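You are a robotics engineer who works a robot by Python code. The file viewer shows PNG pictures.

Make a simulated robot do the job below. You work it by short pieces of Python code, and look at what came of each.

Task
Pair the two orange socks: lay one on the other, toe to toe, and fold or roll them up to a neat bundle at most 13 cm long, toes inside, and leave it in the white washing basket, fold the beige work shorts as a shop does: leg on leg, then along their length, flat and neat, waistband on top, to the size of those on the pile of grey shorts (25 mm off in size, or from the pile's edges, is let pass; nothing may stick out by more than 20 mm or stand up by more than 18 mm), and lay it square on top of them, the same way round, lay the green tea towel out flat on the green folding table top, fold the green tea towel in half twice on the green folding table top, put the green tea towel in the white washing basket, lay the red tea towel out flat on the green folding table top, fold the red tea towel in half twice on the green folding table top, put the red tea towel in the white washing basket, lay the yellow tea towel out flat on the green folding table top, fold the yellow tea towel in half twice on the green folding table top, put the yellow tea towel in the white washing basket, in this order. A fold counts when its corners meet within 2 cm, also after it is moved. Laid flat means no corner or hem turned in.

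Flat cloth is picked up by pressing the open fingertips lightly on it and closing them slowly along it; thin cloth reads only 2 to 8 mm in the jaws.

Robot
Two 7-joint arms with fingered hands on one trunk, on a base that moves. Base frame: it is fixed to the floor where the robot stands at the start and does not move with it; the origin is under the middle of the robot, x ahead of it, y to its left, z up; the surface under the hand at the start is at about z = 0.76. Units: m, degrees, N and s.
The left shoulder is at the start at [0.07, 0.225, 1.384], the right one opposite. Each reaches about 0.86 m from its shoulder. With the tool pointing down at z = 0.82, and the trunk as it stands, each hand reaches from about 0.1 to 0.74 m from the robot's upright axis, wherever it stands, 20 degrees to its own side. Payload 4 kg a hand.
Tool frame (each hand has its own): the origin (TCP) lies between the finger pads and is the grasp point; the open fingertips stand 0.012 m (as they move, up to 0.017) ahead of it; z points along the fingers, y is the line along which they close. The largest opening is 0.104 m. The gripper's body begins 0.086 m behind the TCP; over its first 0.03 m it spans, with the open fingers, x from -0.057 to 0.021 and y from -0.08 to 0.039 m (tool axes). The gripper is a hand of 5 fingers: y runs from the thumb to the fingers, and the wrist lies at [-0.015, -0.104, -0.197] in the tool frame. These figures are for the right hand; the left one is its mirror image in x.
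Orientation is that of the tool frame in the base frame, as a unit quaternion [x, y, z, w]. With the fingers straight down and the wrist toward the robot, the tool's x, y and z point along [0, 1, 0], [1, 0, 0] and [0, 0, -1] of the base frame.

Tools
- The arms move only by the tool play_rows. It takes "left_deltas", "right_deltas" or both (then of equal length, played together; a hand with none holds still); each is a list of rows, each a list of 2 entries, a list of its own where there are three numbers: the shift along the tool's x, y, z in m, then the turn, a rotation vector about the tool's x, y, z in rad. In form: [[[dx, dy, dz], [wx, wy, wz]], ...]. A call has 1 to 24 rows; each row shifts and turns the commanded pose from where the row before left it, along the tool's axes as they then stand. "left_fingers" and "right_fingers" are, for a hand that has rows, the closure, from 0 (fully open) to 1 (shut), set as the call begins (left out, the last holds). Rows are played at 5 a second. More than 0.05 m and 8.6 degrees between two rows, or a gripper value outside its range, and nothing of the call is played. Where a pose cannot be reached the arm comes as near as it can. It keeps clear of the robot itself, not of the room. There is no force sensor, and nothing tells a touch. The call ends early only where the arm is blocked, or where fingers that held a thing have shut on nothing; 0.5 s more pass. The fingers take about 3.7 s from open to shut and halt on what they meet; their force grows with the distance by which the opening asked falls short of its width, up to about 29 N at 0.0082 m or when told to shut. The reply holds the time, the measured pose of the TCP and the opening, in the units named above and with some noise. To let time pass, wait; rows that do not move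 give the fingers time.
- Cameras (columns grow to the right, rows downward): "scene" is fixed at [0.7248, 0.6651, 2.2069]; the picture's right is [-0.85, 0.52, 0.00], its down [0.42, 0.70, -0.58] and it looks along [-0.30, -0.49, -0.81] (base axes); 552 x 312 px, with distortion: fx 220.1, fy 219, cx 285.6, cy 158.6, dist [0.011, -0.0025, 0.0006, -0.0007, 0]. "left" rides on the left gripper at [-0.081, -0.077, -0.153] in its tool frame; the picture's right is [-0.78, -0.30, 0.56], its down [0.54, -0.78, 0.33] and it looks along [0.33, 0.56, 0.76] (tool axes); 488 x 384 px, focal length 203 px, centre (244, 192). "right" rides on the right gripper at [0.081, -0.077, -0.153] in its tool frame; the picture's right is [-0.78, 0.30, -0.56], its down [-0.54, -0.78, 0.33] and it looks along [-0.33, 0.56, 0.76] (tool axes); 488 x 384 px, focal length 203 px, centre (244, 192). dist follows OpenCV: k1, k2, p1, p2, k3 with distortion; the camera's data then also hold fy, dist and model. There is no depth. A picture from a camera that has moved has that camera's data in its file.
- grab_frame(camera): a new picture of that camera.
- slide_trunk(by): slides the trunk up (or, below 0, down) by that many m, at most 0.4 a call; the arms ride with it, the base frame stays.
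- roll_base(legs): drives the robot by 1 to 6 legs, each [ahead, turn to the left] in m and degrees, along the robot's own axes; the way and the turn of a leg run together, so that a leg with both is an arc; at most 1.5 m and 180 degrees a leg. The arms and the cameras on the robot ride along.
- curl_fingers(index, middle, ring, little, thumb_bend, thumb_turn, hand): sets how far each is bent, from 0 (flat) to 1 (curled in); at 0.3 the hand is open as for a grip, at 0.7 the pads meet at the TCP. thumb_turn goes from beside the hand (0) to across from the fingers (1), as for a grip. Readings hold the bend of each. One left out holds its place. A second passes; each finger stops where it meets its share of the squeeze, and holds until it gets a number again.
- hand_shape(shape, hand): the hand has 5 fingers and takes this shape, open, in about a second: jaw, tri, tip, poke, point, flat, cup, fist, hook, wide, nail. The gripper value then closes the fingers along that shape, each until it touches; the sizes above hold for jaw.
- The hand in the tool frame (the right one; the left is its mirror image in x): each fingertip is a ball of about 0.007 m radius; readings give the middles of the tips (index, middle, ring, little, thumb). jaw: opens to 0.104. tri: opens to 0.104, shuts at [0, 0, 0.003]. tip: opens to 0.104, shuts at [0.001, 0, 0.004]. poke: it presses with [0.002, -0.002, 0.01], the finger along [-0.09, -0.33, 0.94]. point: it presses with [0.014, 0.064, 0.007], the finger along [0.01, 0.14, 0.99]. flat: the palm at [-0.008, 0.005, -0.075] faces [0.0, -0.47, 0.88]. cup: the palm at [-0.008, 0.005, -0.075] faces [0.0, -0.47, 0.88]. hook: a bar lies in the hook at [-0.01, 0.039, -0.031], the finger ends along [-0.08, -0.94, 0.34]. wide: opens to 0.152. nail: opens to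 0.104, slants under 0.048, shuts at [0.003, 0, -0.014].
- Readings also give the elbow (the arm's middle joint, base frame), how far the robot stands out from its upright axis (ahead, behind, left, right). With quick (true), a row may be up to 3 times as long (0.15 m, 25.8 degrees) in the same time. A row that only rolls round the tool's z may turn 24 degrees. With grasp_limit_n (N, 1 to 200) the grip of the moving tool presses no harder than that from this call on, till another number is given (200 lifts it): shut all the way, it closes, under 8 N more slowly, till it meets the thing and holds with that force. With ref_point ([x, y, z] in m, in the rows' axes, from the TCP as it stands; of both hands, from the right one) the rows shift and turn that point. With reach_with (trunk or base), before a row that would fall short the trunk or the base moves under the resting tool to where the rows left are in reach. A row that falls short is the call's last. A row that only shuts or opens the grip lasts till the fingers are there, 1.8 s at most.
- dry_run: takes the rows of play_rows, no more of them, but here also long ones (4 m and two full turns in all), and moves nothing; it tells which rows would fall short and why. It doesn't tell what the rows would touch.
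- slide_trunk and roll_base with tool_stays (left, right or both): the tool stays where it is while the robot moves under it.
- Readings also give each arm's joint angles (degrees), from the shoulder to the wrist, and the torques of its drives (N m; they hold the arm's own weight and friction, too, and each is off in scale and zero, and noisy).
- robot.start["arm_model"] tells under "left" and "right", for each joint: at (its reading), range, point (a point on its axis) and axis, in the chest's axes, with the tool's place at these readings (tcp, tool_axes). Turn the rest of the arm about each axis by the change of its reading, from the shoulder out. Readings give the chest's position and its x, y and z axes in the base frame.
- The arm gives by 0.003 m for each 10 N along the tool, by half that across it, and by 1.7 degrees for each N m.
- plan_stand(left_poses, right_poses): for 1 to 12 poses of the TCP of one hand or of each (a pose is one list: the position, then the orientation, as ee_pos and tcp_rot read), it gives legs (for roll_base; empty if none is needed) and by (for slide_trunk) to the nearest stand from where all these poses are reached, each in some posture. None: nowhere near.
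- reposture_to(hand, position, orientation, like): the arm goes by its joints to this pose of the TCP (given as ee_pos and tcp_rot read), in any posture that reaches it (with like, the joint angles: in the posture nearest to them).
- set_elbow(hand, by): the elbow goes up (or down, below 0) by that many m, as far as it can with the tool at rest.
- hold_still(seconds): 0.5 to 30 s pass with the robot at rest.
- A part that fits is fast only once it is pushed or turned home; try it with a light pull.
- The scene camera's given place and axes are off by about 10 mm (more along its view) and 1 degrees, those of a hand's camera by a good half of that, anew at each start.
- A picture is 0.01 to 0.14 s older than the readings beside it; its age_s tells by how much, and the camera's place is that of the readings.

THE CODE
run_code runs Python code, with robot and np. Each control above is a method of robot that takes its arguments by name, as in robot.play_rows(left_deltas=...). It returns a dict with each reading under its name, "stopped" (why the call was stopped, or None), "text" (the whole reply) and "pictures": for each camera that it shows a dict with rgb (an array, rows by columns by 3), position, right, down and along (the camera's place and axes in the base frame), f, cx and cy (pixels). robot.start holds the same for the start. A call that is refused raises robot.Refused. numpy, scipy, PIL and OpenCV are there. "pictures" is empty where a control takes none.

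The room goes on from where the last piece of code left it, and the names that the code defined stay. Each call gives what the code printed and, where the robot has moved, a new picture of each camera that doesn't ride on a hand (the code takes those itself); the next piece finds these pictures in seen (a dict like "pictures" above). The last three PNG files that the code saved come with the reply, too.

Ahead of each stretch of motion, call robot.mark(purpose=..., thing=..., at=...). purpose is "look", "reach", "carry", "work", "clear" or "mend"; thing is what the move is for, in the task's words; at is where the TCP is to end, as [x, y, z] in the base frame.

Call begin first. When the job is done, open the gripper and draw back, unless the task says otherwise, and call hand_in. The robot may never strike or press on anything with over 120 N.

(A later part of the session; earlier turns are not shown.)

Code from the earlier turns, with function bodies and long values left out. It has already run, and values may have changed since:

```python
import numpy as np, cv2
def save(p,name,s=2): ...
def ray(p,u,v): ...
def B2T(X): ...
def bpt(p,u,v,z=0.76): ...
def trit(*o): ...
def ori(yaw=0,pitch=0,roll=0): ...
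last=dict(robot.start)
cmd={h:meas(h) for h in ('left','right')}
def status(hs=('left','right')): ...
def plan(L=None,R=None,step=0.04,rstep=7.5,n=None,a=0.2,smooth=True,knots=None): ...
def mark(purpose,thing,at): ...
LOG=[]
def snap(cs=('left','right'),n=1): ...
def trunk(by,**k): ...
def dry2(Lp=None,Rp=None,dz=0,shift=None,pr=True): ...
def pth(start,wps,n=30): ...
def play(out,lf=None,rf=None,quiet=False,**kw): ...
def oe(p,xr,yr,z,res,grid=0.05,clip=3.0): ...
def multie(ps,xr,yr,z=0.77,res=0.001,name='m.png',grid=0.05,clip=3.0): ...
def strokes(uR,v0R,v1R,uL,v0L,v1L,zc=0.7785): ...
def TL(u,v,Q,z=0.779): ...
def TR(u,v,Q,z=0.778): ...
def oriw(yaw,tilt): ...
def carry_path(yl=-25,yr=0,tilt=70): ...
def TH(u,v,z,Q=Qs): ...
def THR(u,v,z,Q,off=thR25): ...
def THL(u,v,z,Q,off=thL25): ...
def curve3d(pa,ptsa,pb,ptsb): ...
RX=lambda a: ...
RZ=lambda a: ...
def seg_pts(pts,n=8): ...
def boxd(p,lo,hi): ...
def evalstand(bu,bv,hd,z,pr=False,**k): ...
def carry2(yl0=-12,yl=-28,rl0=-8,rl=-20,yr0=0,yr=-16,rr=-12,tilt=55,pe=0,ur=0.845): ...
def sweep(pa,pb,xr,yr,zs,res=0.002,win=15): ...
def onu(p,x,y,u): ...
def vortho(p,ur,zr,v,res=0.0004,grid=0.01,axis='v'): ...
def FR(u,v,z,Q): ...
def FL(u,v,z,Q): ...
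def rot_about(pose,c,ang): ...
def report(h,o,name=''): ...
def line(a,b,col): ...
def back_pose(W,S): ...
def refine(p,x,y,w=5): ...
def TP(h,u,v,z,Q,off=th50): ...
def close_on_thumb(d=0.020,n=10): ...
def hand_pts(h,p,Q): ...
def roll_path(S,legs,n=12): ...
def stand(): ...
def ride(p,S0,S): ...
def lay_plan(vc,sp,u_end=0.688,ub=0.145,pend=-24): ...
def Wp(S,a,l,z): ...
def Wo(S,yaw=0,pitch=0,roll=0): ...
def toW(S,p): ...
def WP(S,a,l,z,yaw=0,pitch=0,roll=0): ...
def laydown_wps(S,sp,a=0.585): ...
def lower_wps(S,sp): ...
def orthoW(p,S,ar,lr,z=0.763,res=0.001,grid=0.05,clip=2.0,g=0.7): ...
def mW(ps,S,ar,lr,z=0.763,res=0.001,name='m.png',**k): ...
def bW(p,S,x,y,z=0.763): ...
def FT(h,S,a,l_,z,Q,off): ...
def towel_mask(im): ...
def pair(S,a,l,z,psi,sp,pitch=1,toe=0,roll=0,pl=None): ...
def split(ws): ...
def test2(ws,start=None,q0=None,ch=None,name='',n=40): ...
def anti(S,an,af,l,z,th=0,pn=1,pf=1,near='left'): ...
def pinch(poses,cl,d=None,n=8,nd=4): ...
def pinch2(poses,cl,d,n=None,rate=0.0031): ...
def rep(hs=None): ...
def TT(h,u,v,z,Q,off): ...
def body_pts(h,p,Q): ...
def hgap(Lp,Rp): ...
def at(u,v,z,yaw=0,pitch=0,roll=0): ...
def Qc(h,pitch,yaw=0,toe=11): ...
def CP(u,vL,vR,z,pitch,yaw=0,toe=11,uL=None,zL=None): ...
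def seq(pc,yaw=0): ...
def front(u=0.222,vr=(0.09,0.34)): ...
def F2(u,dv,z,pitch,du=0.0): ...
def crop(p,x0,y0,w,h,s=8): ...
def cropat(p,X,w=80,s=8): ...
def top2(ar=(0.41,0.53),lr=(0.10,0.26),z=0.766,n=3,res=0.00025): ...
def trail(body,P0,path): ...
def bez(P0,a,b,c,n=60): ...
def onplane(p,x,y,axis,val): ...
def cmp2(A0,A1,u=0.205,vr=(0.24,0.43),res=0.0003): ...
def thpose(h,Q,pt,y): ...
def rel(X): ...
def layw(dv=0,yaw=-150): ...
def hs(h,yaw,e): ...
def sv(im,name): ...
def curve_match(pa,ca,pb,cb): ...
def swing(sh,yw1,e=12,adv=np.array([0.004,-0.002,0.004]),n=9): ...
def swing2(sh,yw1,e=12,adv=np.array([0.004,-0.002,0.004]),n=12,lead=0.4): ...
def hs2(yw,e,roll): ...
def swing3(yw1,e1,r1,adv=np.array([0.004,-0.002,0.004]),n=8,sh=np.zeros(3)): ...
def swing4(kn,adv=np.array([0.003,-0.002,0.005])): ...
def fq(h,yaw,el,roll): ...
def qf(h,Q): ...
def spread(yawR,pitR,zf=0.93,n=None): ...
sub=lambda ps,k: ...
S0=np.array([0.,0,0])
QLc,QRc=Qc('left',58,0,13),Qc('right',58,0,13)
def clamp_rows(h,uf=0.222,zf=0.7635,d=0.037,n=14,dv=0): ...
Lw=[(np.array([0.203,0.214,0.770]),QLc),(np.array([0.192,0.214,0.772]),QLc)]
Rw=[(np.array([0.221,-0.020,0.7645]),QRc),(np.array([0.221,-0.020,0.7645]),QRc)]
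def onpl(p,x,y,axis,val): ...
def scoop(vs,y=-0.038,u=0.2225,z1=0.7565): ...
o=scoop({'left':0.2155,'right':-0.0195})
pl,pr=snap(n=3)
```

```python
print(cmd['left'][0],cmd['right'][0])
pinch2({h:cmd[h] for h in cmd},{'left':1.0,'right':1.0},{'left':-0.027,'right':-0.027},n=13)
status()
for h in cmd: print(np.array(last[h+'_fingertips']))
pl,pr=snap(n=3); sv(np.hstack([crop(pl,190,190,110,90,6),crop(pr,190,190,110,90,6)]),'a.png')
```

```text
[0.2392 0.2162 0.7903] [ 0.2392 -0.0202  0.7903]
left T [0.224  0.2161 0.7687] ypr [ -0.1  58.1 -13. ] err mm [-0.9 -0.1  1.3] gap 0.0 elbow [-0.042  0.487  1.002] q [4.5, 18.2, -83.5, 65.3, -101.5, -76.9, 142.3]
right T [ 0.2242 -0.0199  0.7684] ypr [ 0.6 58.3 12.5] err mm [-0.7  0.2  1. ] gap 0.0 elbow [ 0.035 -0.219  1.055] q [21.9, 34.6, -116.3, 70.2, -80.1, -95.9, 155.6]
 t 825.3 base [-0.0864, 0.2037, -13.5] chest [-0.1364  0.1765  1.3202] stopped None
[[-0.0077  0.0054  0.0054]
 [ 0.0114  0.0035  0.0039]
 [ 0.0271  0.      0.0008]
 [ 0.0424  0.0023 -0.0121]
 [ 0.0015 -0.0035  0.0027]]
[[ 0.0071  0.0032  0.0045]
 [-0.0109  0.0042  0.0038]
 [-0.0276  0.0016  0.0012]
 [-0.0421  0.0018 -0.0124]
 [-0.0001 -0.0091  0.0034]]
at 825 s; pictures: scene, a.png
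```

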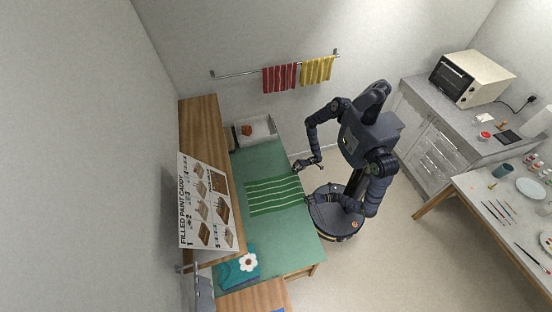

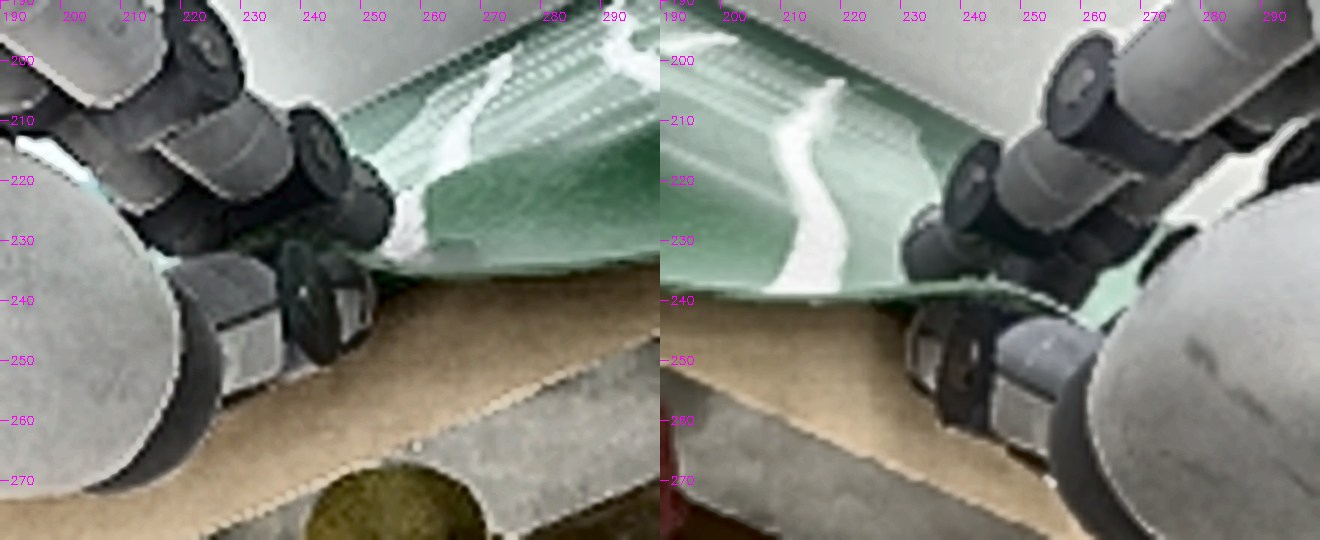

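```python
vL,vR=0.216,-0.020
wp=[(0.222,0.80,54),(0.224,0.875,44),(0.230,0.922,34),(0.285,0.942,22),(0.345,0.942,9)]
W=[CP(u,vL,vR,z,p,toe=13) for u,z,p in wp]
o=plan(L=[w[0] for w in W],R=[w[1] for w in W],step=0.025)
print(len(o['left']),hgap(o['left'],o['right']))
mark('work','green tea towel',[0.345,vR,0.942])
if dry2(o['left'],o['right']): play(o)
pl,pr=snap(n=3); ps,=snap(['scene'],n=6)
mW([pl,pr,ps],S0,(0.25,0.65),(-0.10,0.30),res=0.001); save(pl,'a.png',2); save(pr,'b.png',2)
```

```text
16 0.10411478928346413
   every row is in reach
left T [0.3442 0.2157 0.9422] ypr [  0.2   8.9 -13.1] err mm [-0.8 -0.3  0.2] gap 0.0 elbow [0.074 0.548 1.06 ] q [27.1, 28.9, -59.9, 116.5, 1.4, -72.5, 71.0]
right T [ 0.3438 -0.019   0.9421] ypr [-0.1  8.9 13.1] err mm [-1.2  1.   0.1] gap 0.0 elbow [ 0.096 -0.329  1.254] q [69.2, 62.4, -109.2, 122.1, 4.9, -47.8, 104.8]
 t 829.1 base [-0.0864, 0.2037, -13.5] chest [-0.1359  0.1763  1.3199] stopped None
at 830 s; pictures: scene, m.png, a.png, b.png
```

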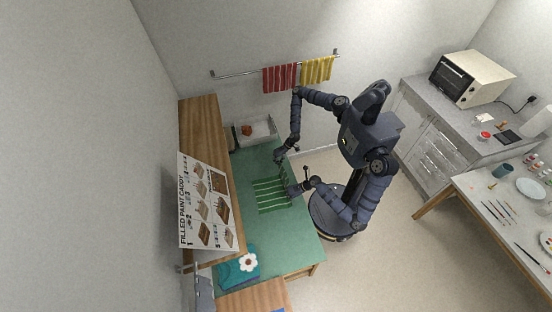

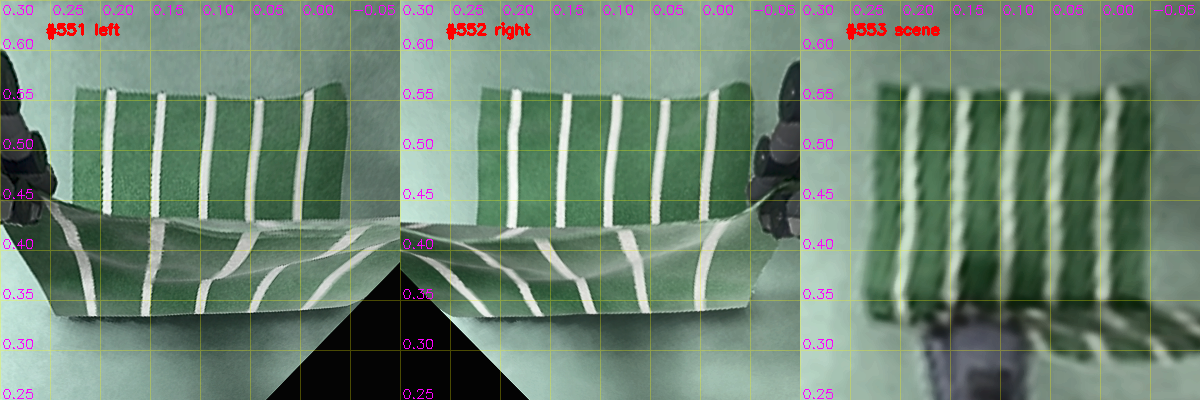

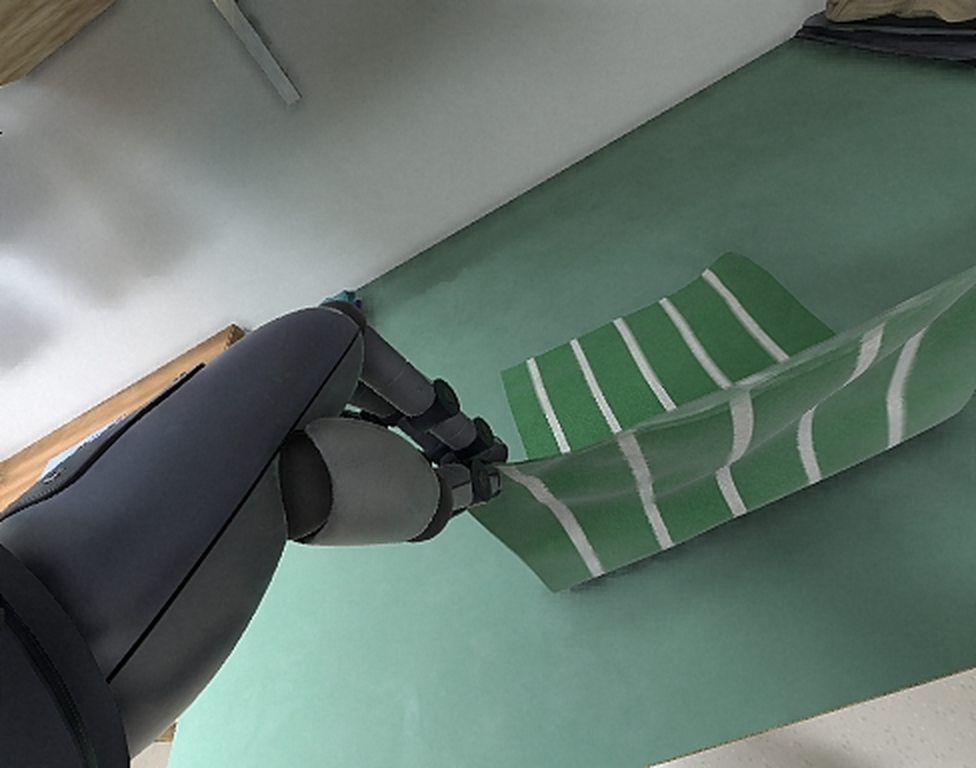

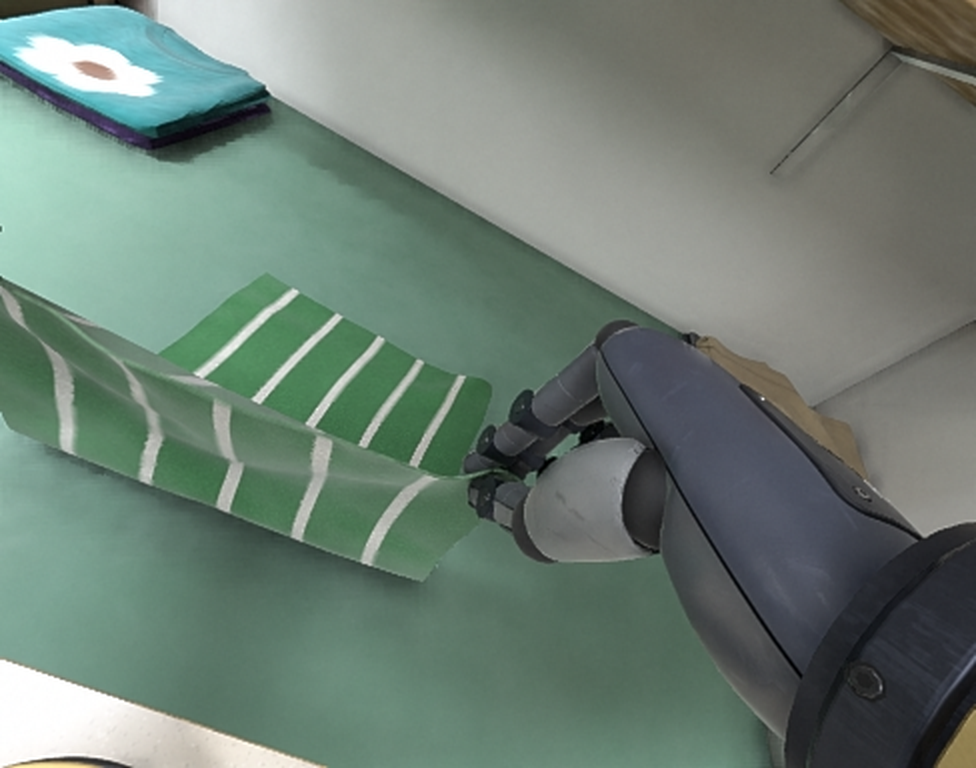

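```python
sv(np.vstack([np.hstack([crop(pl,235,165,50,40,10),crop(pl,340,115,50,40,10)]),np.hstack([crop(pr,115,125,50,40,10),crop(pr,215,175,50,40,10)])]),'a.png')
```

```text
at 830 s; pictures: a.png
```

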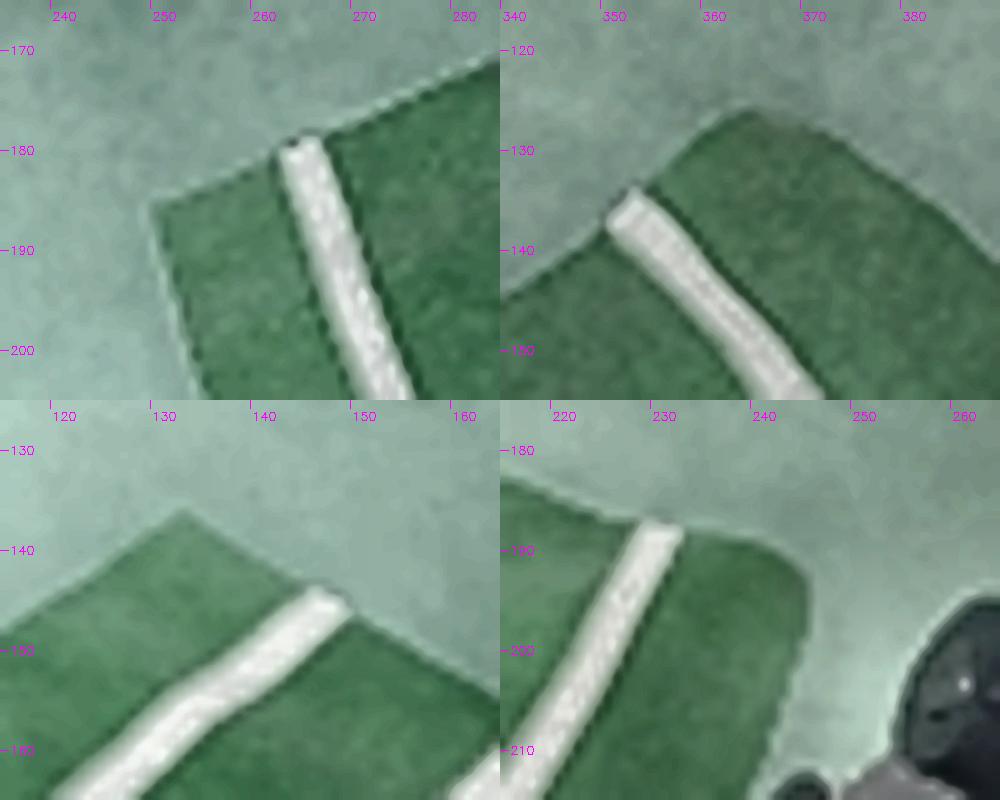

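```python
B={}
for k,(a,b) in {'Lc':((250,185.3),(133.2,136)),'s1':((264.7,179),(148,144.7)),'s5':((352,135.5),(231,187.3)),'Rc':((367,126),(244.5,191.5))}.items():
    x,e=trit((pl,*a),(pr,*b)); B[k]=x; print(k,x,e,bpt(pl,*a,0.763)[:2],bpt(pr,*b,0.763)[:2])
# where the held hem's stripes are, relative to the hands
for k,(a,b) in {'h1':((255.5,234),None),'h5':(None,(214,238.5))}.items(): pass
def fold_end(uL,uR,vL,vR,zf=0.79,pf=-16,toe=10):
    u0=cmd['left'][0][0]; v0L=cmd['left'][0][1]; v0R=cmd['right'][0][1]; z0=cmd['left'][0][2]
    Lw=[];Rw=[]
    for s,z,p in ((0.3,z0-0.022,-3),(0.62,z0-0.068,-14),(0.88,zf+0.028,-19),(1,zf,pf)):
        Lw.append((np.array([u0+(uL-u0)*s,v0L+(vL-v0L)*s,z]),Qc('left',p,0,13+(toe-13)*s))); Rw.append((np.array([u0+(uR-u0)*s,v0R+(vR-v0R)*s,z]),Qc('right',p,0,13+(toe-13)*s)))
    return plan(L=Lw,R=Rw,step=0.025)
o=fold_end(0.535,0.53,0.204,-0.031)
print(hgap(o['left'],o['right']))
for dz in (0,-0.03,-0.06): dry2(o['left'],o['right'],dz=dz)
```

```text
Lc [0.576  0.226  0.7509] [0.0006, 0.0006] [0.5651 0.2241] [0.5636 0.2188]
s1 [0.57   0.1891 0.7537] [0.0005, 0.0005] [0.5618 0.1886] [0.5606 0.1845]
s5 [ 0.5689 -0.0139  0.7533] [0.0, 0.0] [ 0.5596 -0.0086] [ 0.5598 -0.0127]
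Rc [ 0.5701 -0.0463  0.7585] [0.0011, 0.0011] [ 0.5643 -0.0429] [ 0.5674 -0.0454]
0.08541241958064309
   left hand would fall short: row 12, 13, 14 (row 12: the arm is stretched; short by 0.006 m and 0.0 degrees; the last pose is in reach with the trunk moved by -0.05 m; with reach_with the robot looks for a place from which the rows are in reach)
   every row is in reach
   every row is in reach
at 830 s; pictures: scene
```

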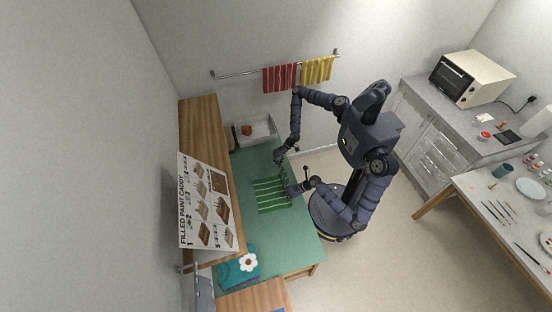

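```python
mark('work','green tea towel',[0.533,-0.027,0.79])
trunk(-0.04,tool_stays='both')
o=fold_end(0.535,0.533,0.209,-0.027)
if dry2(o['left'],o['right']): play(o)
pl,pr=snap(n=3); save(pl,'a.png',2); save(pr,'b.png',2)
mW([pl,pr],S0,(0.42,0.62),(-0.10,0.28),res=0.0006,grid=0.02)
```

```text
left T [0.3448 0.216  0.9428] ypr [  0.2   8.9 -13.1] err mm [-0.2 -0.   0.8] gap 0.0 elbow [0.089 0.548 1.028] q [30.4, 28.7, -58.2, 121.1, 5.4, -78.8, 69.5]
right T [ 0.3441 -0.0195  0.9433] ypr [ 0.1  9.1 13.1] err mm [-0.9  0.5  1.3] gap 0.0 elbow [ 0.09  -0.337  1.235] q [75.9, 65.1, -109.8, 126.9, 12.2, -49.6, 100.5]
 t 831.0 base [-0.0864, 0.2037, -13.5] chest [-0.1358  0.1763  1.2797] stopped None
   every row is in reach
left T [0.5338 0.2087 0.7902] ypr [ -0.1 -16.3  -9.8] err mm [-1.2 -0.3  0.2] gap 0.0 elbow [0.215 0.356 1.116] q [58.1, -5.7, -57.0, 20.0, 45.2, -48.9, 27.8]
right T [ 0.5322 -0.0261  0.7905] ypr [  0.2 -16.   10. ] err mm [-0.8  0.9  0.5] gap 0.0 elbow [ 0.227 -0.151  1.162] q [68.9, 22.1, -107.1, 40.7, 96.1, -36.1, 24.8]
 t 834.3 base [-0.0864, 0.2037, -13.5] chest [-0.1356  0.1767  1.2797] stopped None
at 835 s; pictures: scene, a.png, b.png, m.png
```

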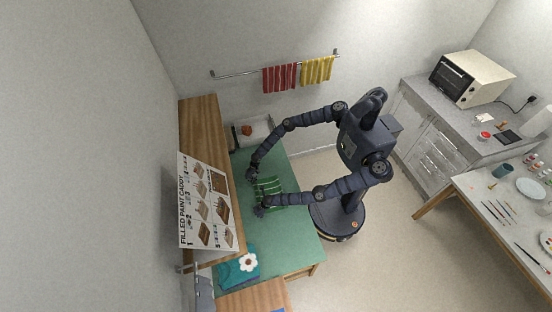

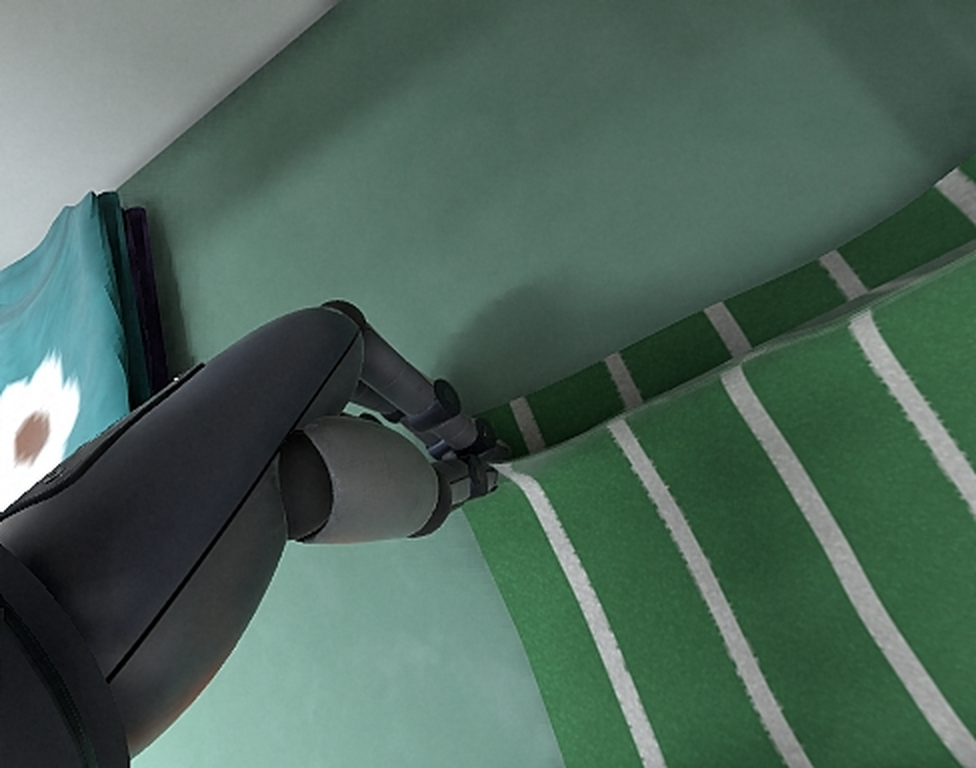

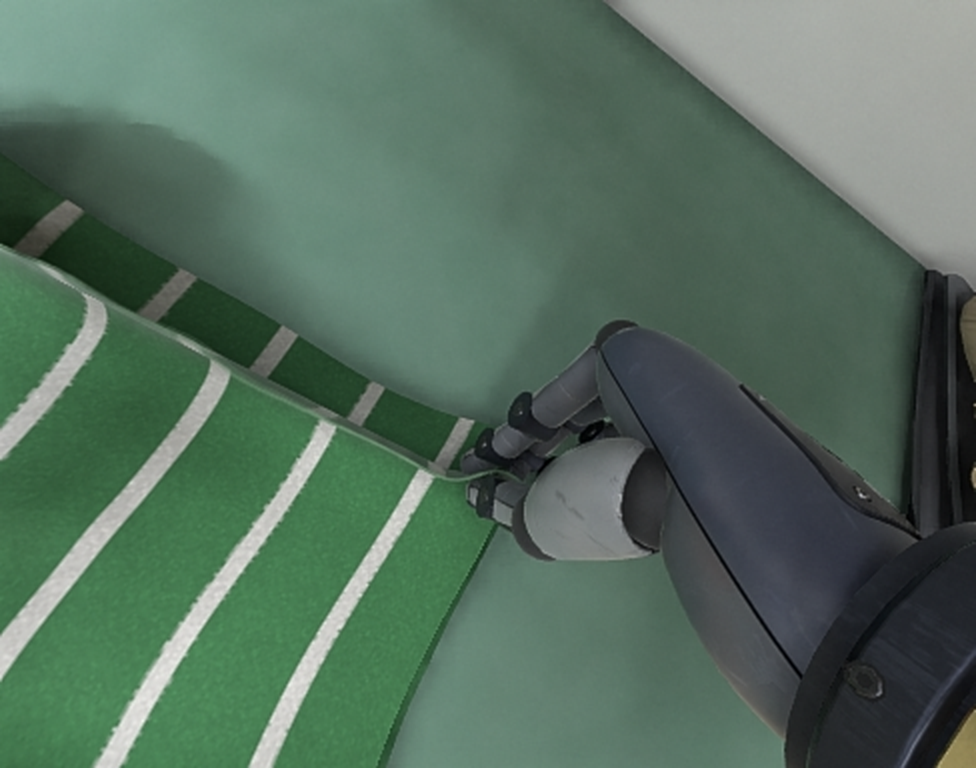

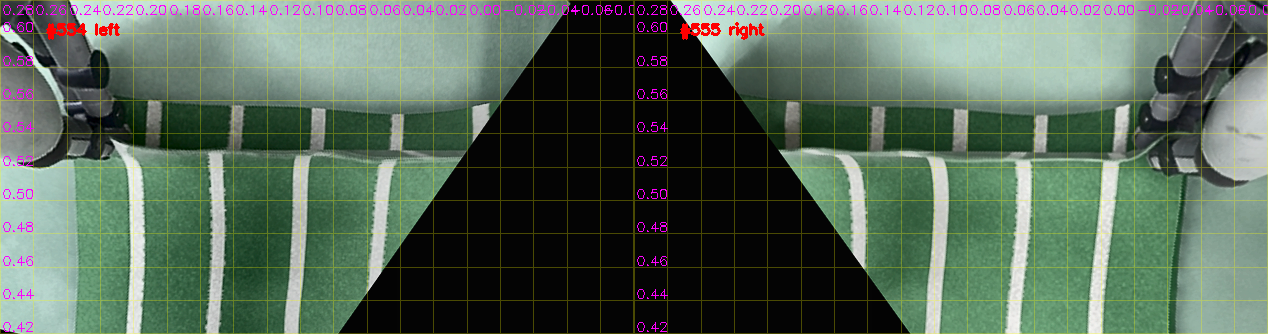

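```python
def rel_rows(dvL=0,dvR=0,du=0.003,dz=-0.003):
    (pL,QL),(pR,QR)=cmd['left'],cmd['right']
    return plan(L=[(pL+[du,dvL,dz],QL)],R=[(pR+[du,dvR,dz],QR)],n=2)
o=rel_rows(-0.006,-0.004)
if dry2(o['left'],o['right']): play(o,quiet=True)
(pL,QL),(pR,QR)=cmd['left'],cmd['right']
Lw=[(pL+[0.002,0,0.005],QL),(pL+[0.014,0,0.010],Qc('left',-12,0,10)),(pL+[0.012,0.002,0.045],Qc('left',-6,0,10))]
Rw=[(pR+[0.002,0,0.005],QR),(pR+[0.014,0,0.010],Qc('right',-12,0,10)),(pR+[0.012,-0.002,0.045],Qc('right',-6,0,10))]
o=plan(L=Lw,R=Rw,n=10,knots=[0,0.4,0.7,1])
mark('clear','green tea towel',Rw[-1][0])
if dry2(o['left'],o['right']): play(o,lf=0.55,rf=0.55)
pl,pr=snap(n=3); save(pl,'a.png',2); save(pr,'b.png',2)
mW([pl,pr],S0,(0.42,0.62),(-0.10,0.28),res=0.0006,grid=0.02)
```

```text
every row is in reach
   every row is in reach
left T [0.549  0.205  0.8314] ypr [ -0.   -5.9 -10.1] err mm [-1.   0.  -0.6] gap 0.0442 elbow [0.217 0.423 1.114] q [59.0, 6.3, -73.9, 45.3, 43.5, -47.5, 49.2]
right T [ 0.5472 -0.0322  0.8323] ypr [ 0.2 -6.1 10. ] err mm [-0.8  0.8  0.3] gap 0.0472 elbow [ 0.226 -0.189  1.203] q [76.7, 29.0, -116.0, 56.7, 81.9, -25.9, 45.0]
 t 839.0 base [-0.0864, 0.2037, -13.5] chest [-0.1356  0.1766  1.2797] stopped None
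at 839 s; pictures: scene, a.png, b.png, m.png
```

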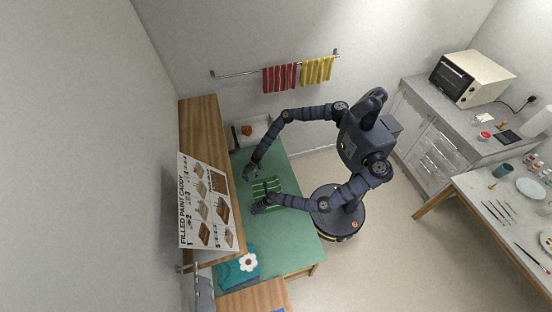

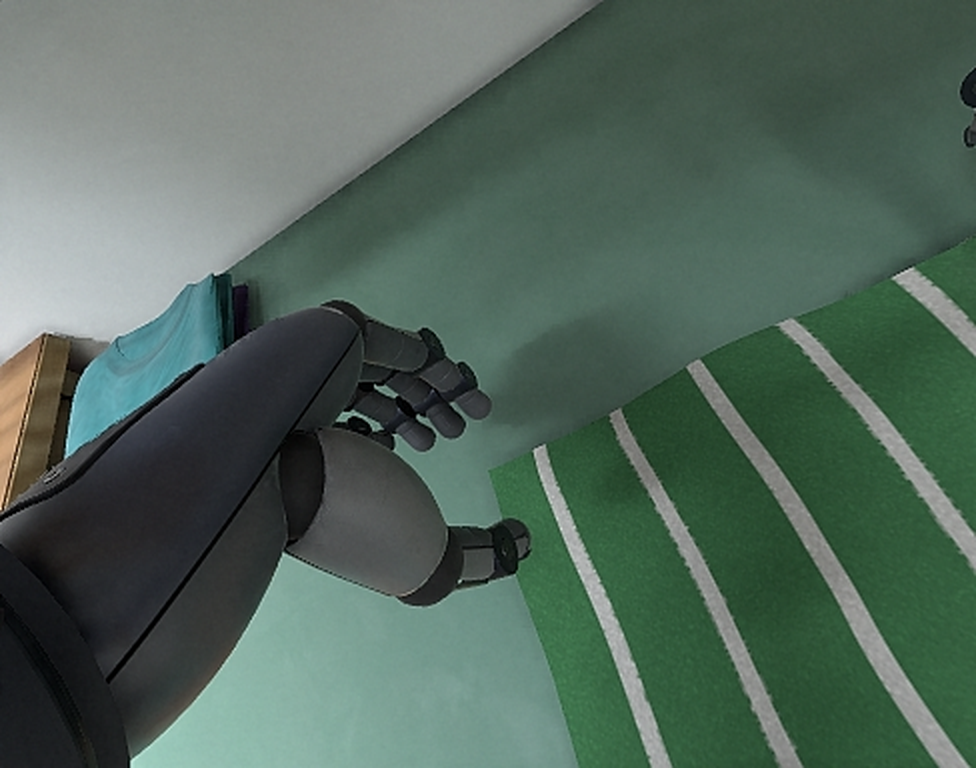

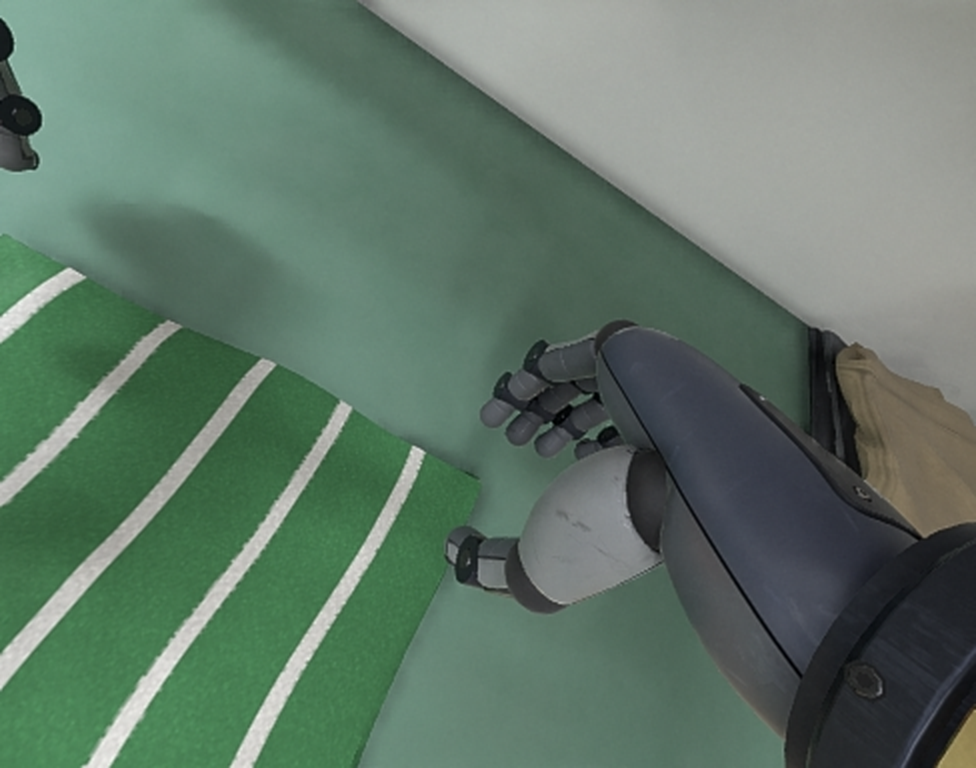

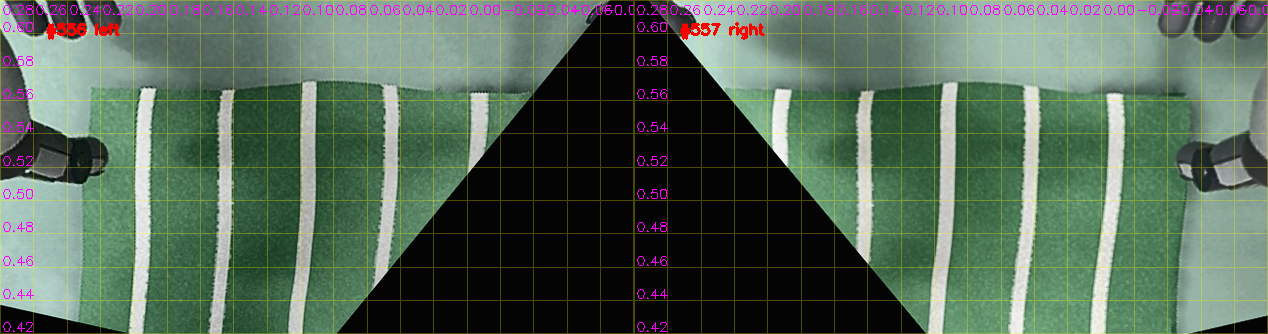

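```python
ps,=snap(['scene'],n=8); mW([ps],S0,(0.2,0.65),(-0.15,0.35),res=0.001)
def grid(u0,u1,v0,v1): return np.array([(u,v) for u in np.linspace(u0,u1,9) for v in np.linspace(v0,v1,11)])
path=bez(np.array([0.358,0.188]),(0.285,0.21),(0.243,0.29),(0.258,0.392))
print(trail(grid(0.331,0.537,0.138,0.413),np.array([0.358,0.188]),path)[::6].round(1),trail(grid(0.331,0.537,0.138,0.413),np.array([0.358,0.188]),path)[-1])
```

```text
[ -1.   -6.8 -12.6 -18.4 -24.3 -30.4 -36.9 -43.6 -50.8 -58.3] -64.8960132298045
at 839 s; pictures: m.png
```

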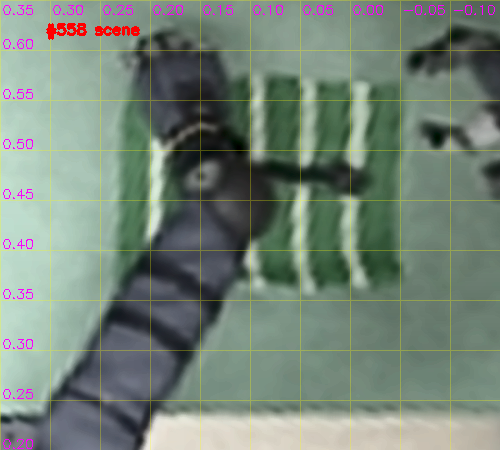

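```python
print('last',trail(grid(0.331,0.468,0.14,0.345),np.array([0.358,0.188]),path)[-1])
for nm in ('body','P0','th','ths'):
    if nm in globals(): x=np.array(globals()[nm]); print(nm,x.shape,x.min(0),x.max(0))
body1=grid(0.36,0.565,-0.05,0.225); P1=np.array([0.387,0.0])
for a,b,c in (((0.29,0.0),(0.235,0.12),(0.256,0.28)),((0.28,0.0),(0.23,0.14),(0.256,0.32)),((0.28,0.0),(0.225,0.12),(0.256,0.30)),((0.30,-0.02),(0.21,0.10),(0.256,0.28))):
    pth_=bez(P1,a,b,c); th=trail(body1,P1,pth_); print(a,b,c,th[-1].round(1),'min u',pth_[:,0].min().round(3))
```

```text
last -93.07930062689866
body (96, 2) [0.345 0.14 ] [0.468 0.335]
P0 (2,) 0.188 0.35747906087480086
th (60,) -96.44051488919716 -1.478109957943111
(0.29, 0.0) (0.235, 0.12) (0.256, 0.28) -89.7 min u 0.252
(0.28, 0.0) (0.23, 0.14) (0.256, 0.32) -99.7 min u 0.249
(0.28, 0.0) (0.225, 0.12) (0.256, 0.3) -96.0 min u 0.247
(0.3, -0.02) (0.21, 0.1) (0.256, 0.28) -92.9 min u 0.244
at 839 s; pictures: none, as the robot has not moved
```

```python
def swing_rows(P0,ctrl,body,z,pitch=2.5,yaw0=0,n=None,gain=1.0):
    pth_=bez(P0,*ctrl); th=trail(body,P0,pth_)*gain
    W=[(np.array([p[0],p[1],z]),ori(yaw0+t,pitch)) for p,t in list(zip(pth_,th))[5::6]]
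    return W,th[-1]
ctrl1=((0.295,-0.025),(0.222,0.09),(0.256,0.262))
W,th=swing_rows(P1,ctrl1,body1,0.779); print(th)
pre=[(np.array([0.45,0.10,0.86]),ori(0,0)),(np.array([0.366,0.0,0.81]),ori(0,2.5)),(np.array([0.366,0.0,0.7705]),ori(0,2.5))]
park=[(np.array([0.46,-0.13,0.88]),Qc('right',5,0,10)),(np.array([0.32,-0.21,0.87]),Qc('right',25,5,10))]
cl=CP(0.222,0.267,0.103,0.7635,58,toe=14); c0=CP(0.19,0.267,0.103,0.79,55,toe=14)
Lp=pre+W+[(np.array([0.22,0.30,0.84]),ori(-50,25)),c0[0],cl[0]]
Rp=park+[park[-1]]*(len(Lp)-4)+[c0[1],cl[1]]
dry2(Lp,Rp); print(hgap(Lp,Rp),hgap([cl[0]],[cl[1]]),hgap(Lp[:-3],Rp[:-3]))
dry2(Lp,Rp,dz=0.03)
```

```text
-88.39809414351471
   left hand would fall short: row 3 (row 3: the arm would meet the robot's body; short by 0.02 m and 0.0 degrees; another posture of the arm reaches the last pose; with reach_with the robot looks for a place from which the rows are in reach)
0.038147180440643025 0.03814718044064305 0.059438486327101595
   left hand would fall short: row 2, 3, 4 (row 2: the arm would meet the robot's body; short by 0.007 m and 0.0 degrees; another posture of the arm reaches the last pose; with reach_with the robot looks for a place from which the rows are in reach)
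at 839 s; pictures: scene
```

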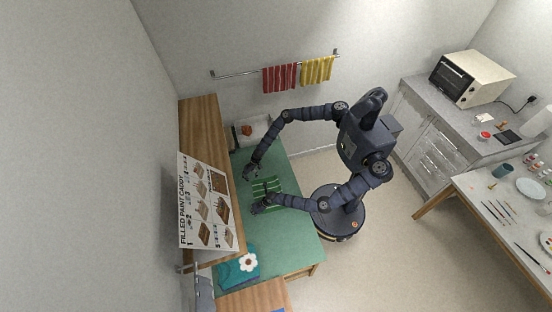

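```python
for yaw0,pit,dz in ((-10,2.5,0),(-18,2.5,0),(0,2.5,-0.02),(-10,2.5,-0.02),(0,-3,0)):
    W,th=swing_rows(P1,ctrl1,body1,0.779,pitch=pit,yaw0=yaw0)
    pre=[(np.array([0.47,0.12,0.86]),ori(yaw0/2,0)),(np.array([0.41,0.05,0.85]),ori(yaw0,pit)),(np.array([0.366,0.0,0.81]),ori(yaw0,pit)),(np.array([0.366,0.0,0.7705]),ori(yaw0,pit))]
    print(yaw0,pit,dz); dry2(pre+W,None,dz=dz)
```

```text
-10 2.5 0
   every row is in reach
-18 2.5 0
   every row is in reach
0 2.5 -0.02
   every row is in reach
-10 2.5 -0.02
   every row is in reach
0 -3 0
   left hand would fall short: row 4 (row 4: the arm would meet the robot's body; short by 0.02 m and 0.0 degrees; another posture of the arm reaches the last pose; with reach_with the robot looks for a place from which the rows are in reach)
at 839 s; pictures: scene
```

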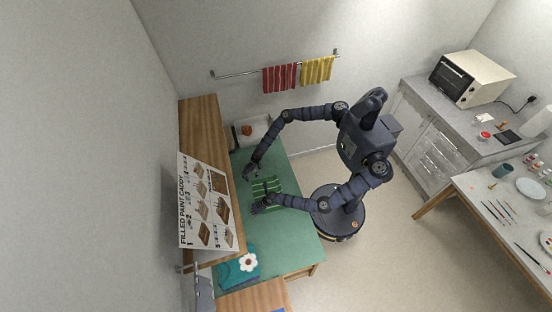

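```python
Q1=ori(-8,2.5)
Lw=[(np.array([0.47,0.125,0.85]),ori(-4,0)),(np.array([0.39,0.025,0.84]),Q1),(np.array([0.367,0.0,0.812]),Q1)]
Rw=[(np.array([0.48,-0.13,0.865]),Qc('right',2,0,10)),(np.array([0.38,-0.215,0.875]),Qc('right',15,3,10)),(np.array([0.32,-0.23,0.87]),Qc('right',25,5,10))]
o=plan(L=Lw,R=Rw,step=0.035)
print(len(o['left']),hgap(o['left'],o['right']))
mark('reach','green tea towel',[0.366,0,0.7705])
if dry2(o['left'],o['right']): play(o,lf=0.5)
pl,pr=snap(n=3); save(pl,'a.png',2)
mW([pl,pr],S0,(0.30,0.60),(-0.10,0.26),res=0.0006,grid=0.02)
```

```text
12 0.08865327056625409
   every row is in reach
left T [ 0.3657 -0.0006  0.8127] ypr [-7.9  2.2  0. ] err mm [-1.3 -0.6  0.7] gap 0.0504 elbow [0.176 0.322 1.072] q [49.4, -11.0, -90.0, 63.5, 11.2, -69.4, 80.3]
right T [ 0.3197 -0.2299  0.8707] ypr [ 5.2 25.1  9.7] err mm [-0.3  0.1  0.7] gap 0.0472 elbow [-0.05  -0.374  1.226] q [-4.9, 83.1, -44.6, 103.4, -79.7, -20.5, 163.0]
 t 842.1 base [-0.0864, 0.2037, -13.5] chest [-0.1355  0.1763  1.2802] stopped None
at 842 s; pictures: scene, a.png, m.png
```

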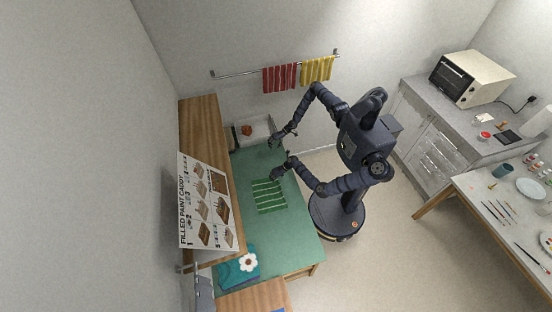

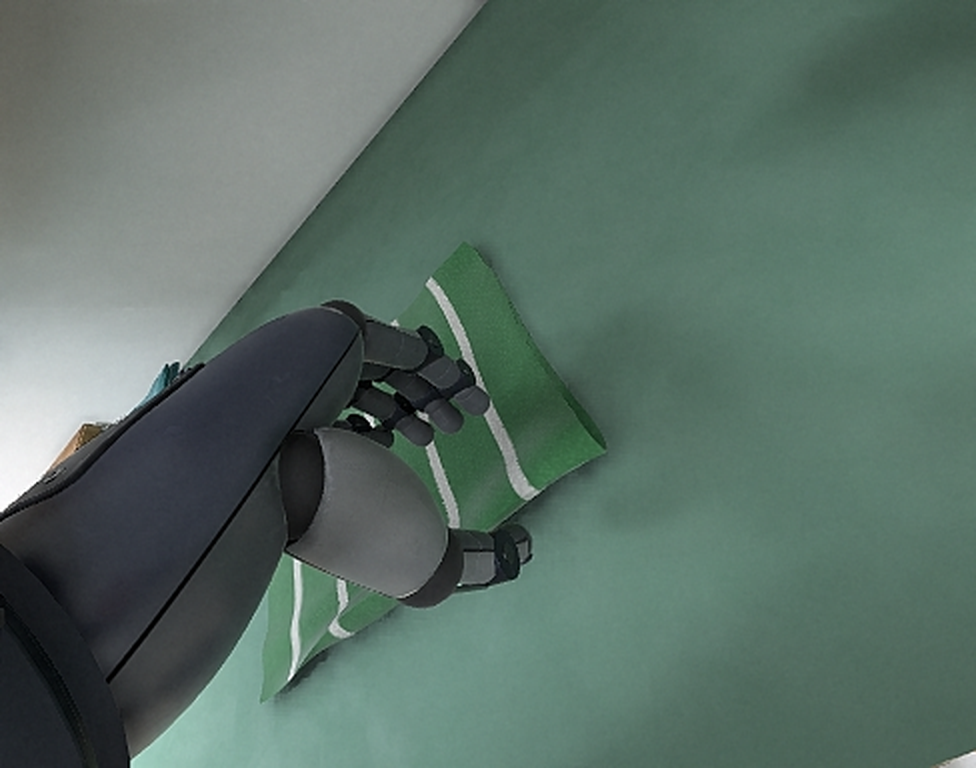

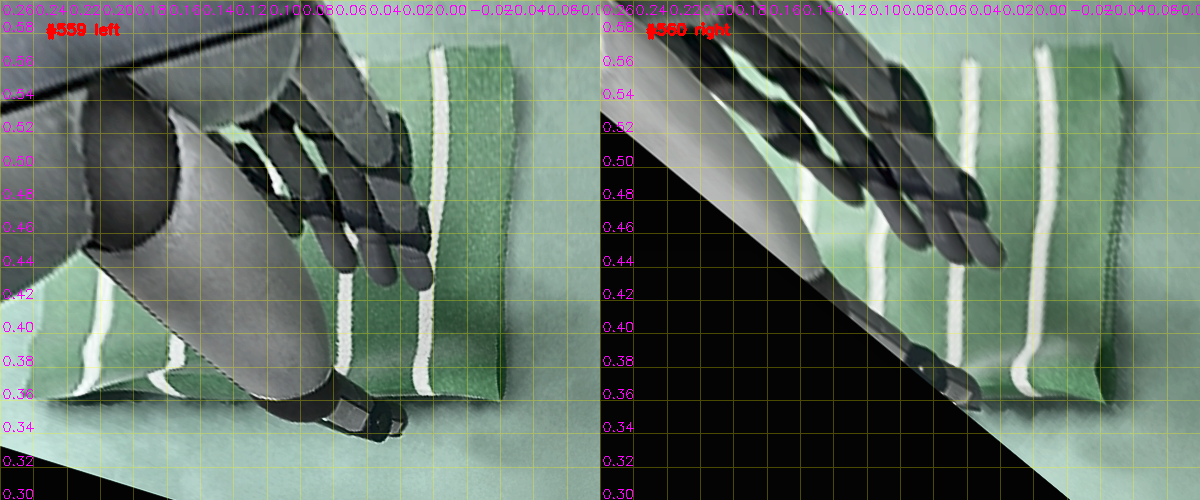

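```python
tb={h:np.array(last[h+'_joint torques']) for h in cmd}
o=plan(L=[(np.array([0.366,0.005,0.785]),Q1),(np.array([0.366,0.005,0.7705]),Q1)],n=4)
if dry2(o['left']):
    play(o,quiet=True); rep(['left'])
    pinch2({'left':cmd['left']},{'left':1.0},{'left':0.021},n=11)
    rep(['left']); print(np.array(last['left_fingertips']),last['left_finger_gap'])
pl,pr=snap(n=3); sv(crop(pl,170,150,170,140,6),'a.png'); save(pr,'b.png',2)
```

```text
every row is in reach
left F [-0.2 -1.  -6. ] dz mm 2.6 [[0.3957, -0.0066, 0.7703], [0.3983, 0.0101, 0.7696], [0.3299, 0.009, 0.7696]]
left F [ 1.5 -0.1 -3.7] dz mm 1.5 [[0.3818, -0.0059, 0.7712], [0.3828, 0.0123, 0.7705], [0.3682, 0.0009, 0.7702]]
[[-0.0068 -0.0024  0.0016]
 [ 0.0114 -0.0039  0.0022]
 [ 0.0278  0.0003  0.0015]
 [ 0.0427  0.0005 -0.0121]
 [-0.0019 -0.0168  0.002 ]] 0.0
at 846 s; pictures: scene, a.png, b.png
```

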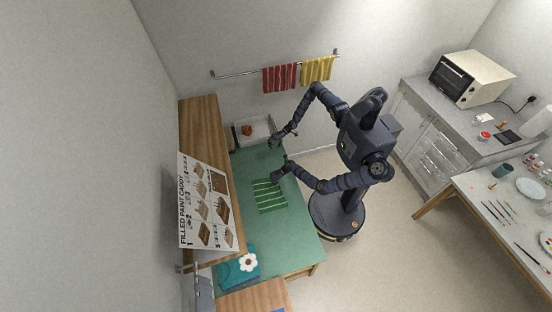

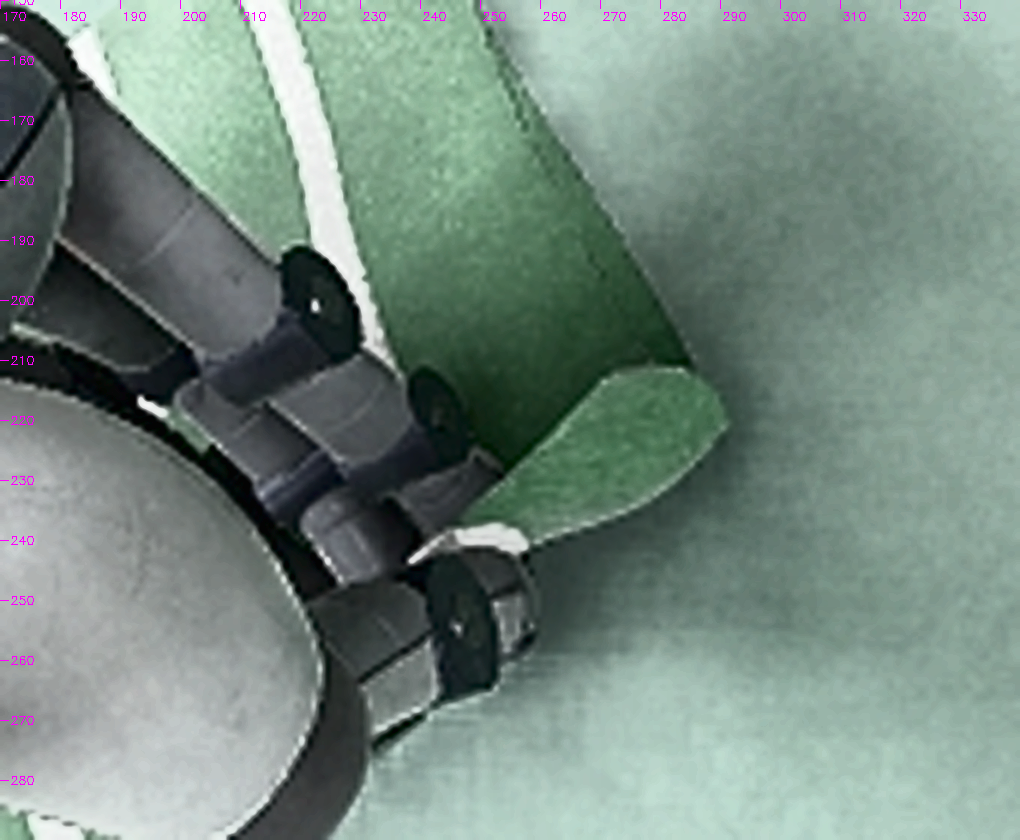

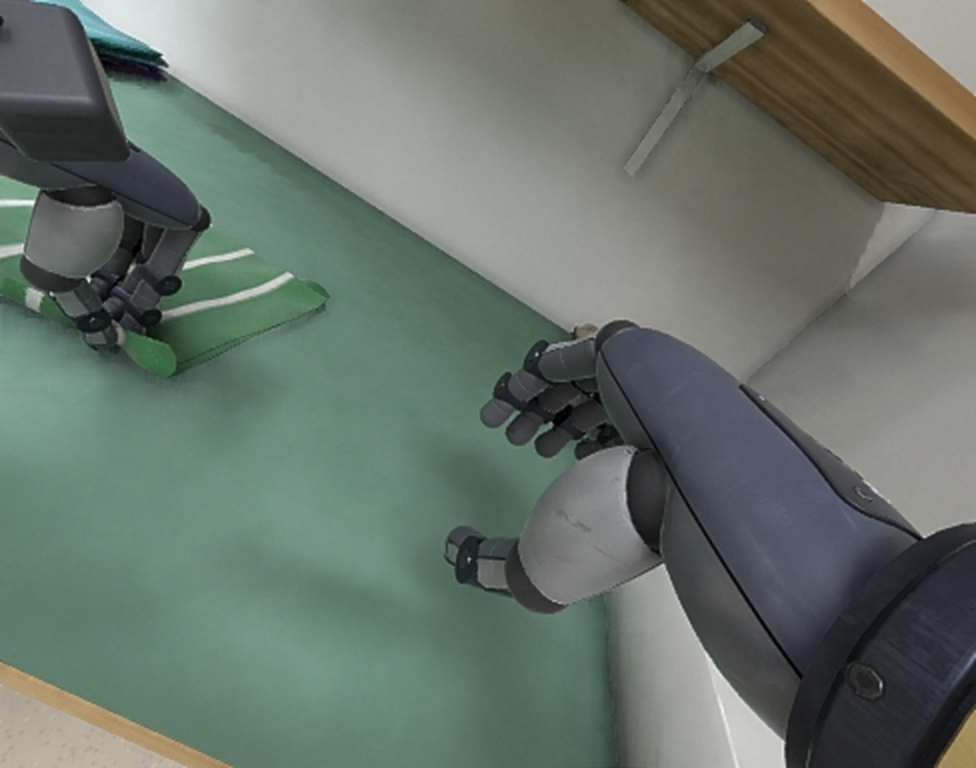

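```python
sv(np.hstack([crop(LOG[560],110,115,70,60,9),crop(pr,110,115,70,60,9)]),'a.png')
sv(np.hstack([crop(pl,150,90,110,90,7)]),'b.png')
```

```text
at 846 s; pictures: a.png, b.png
```

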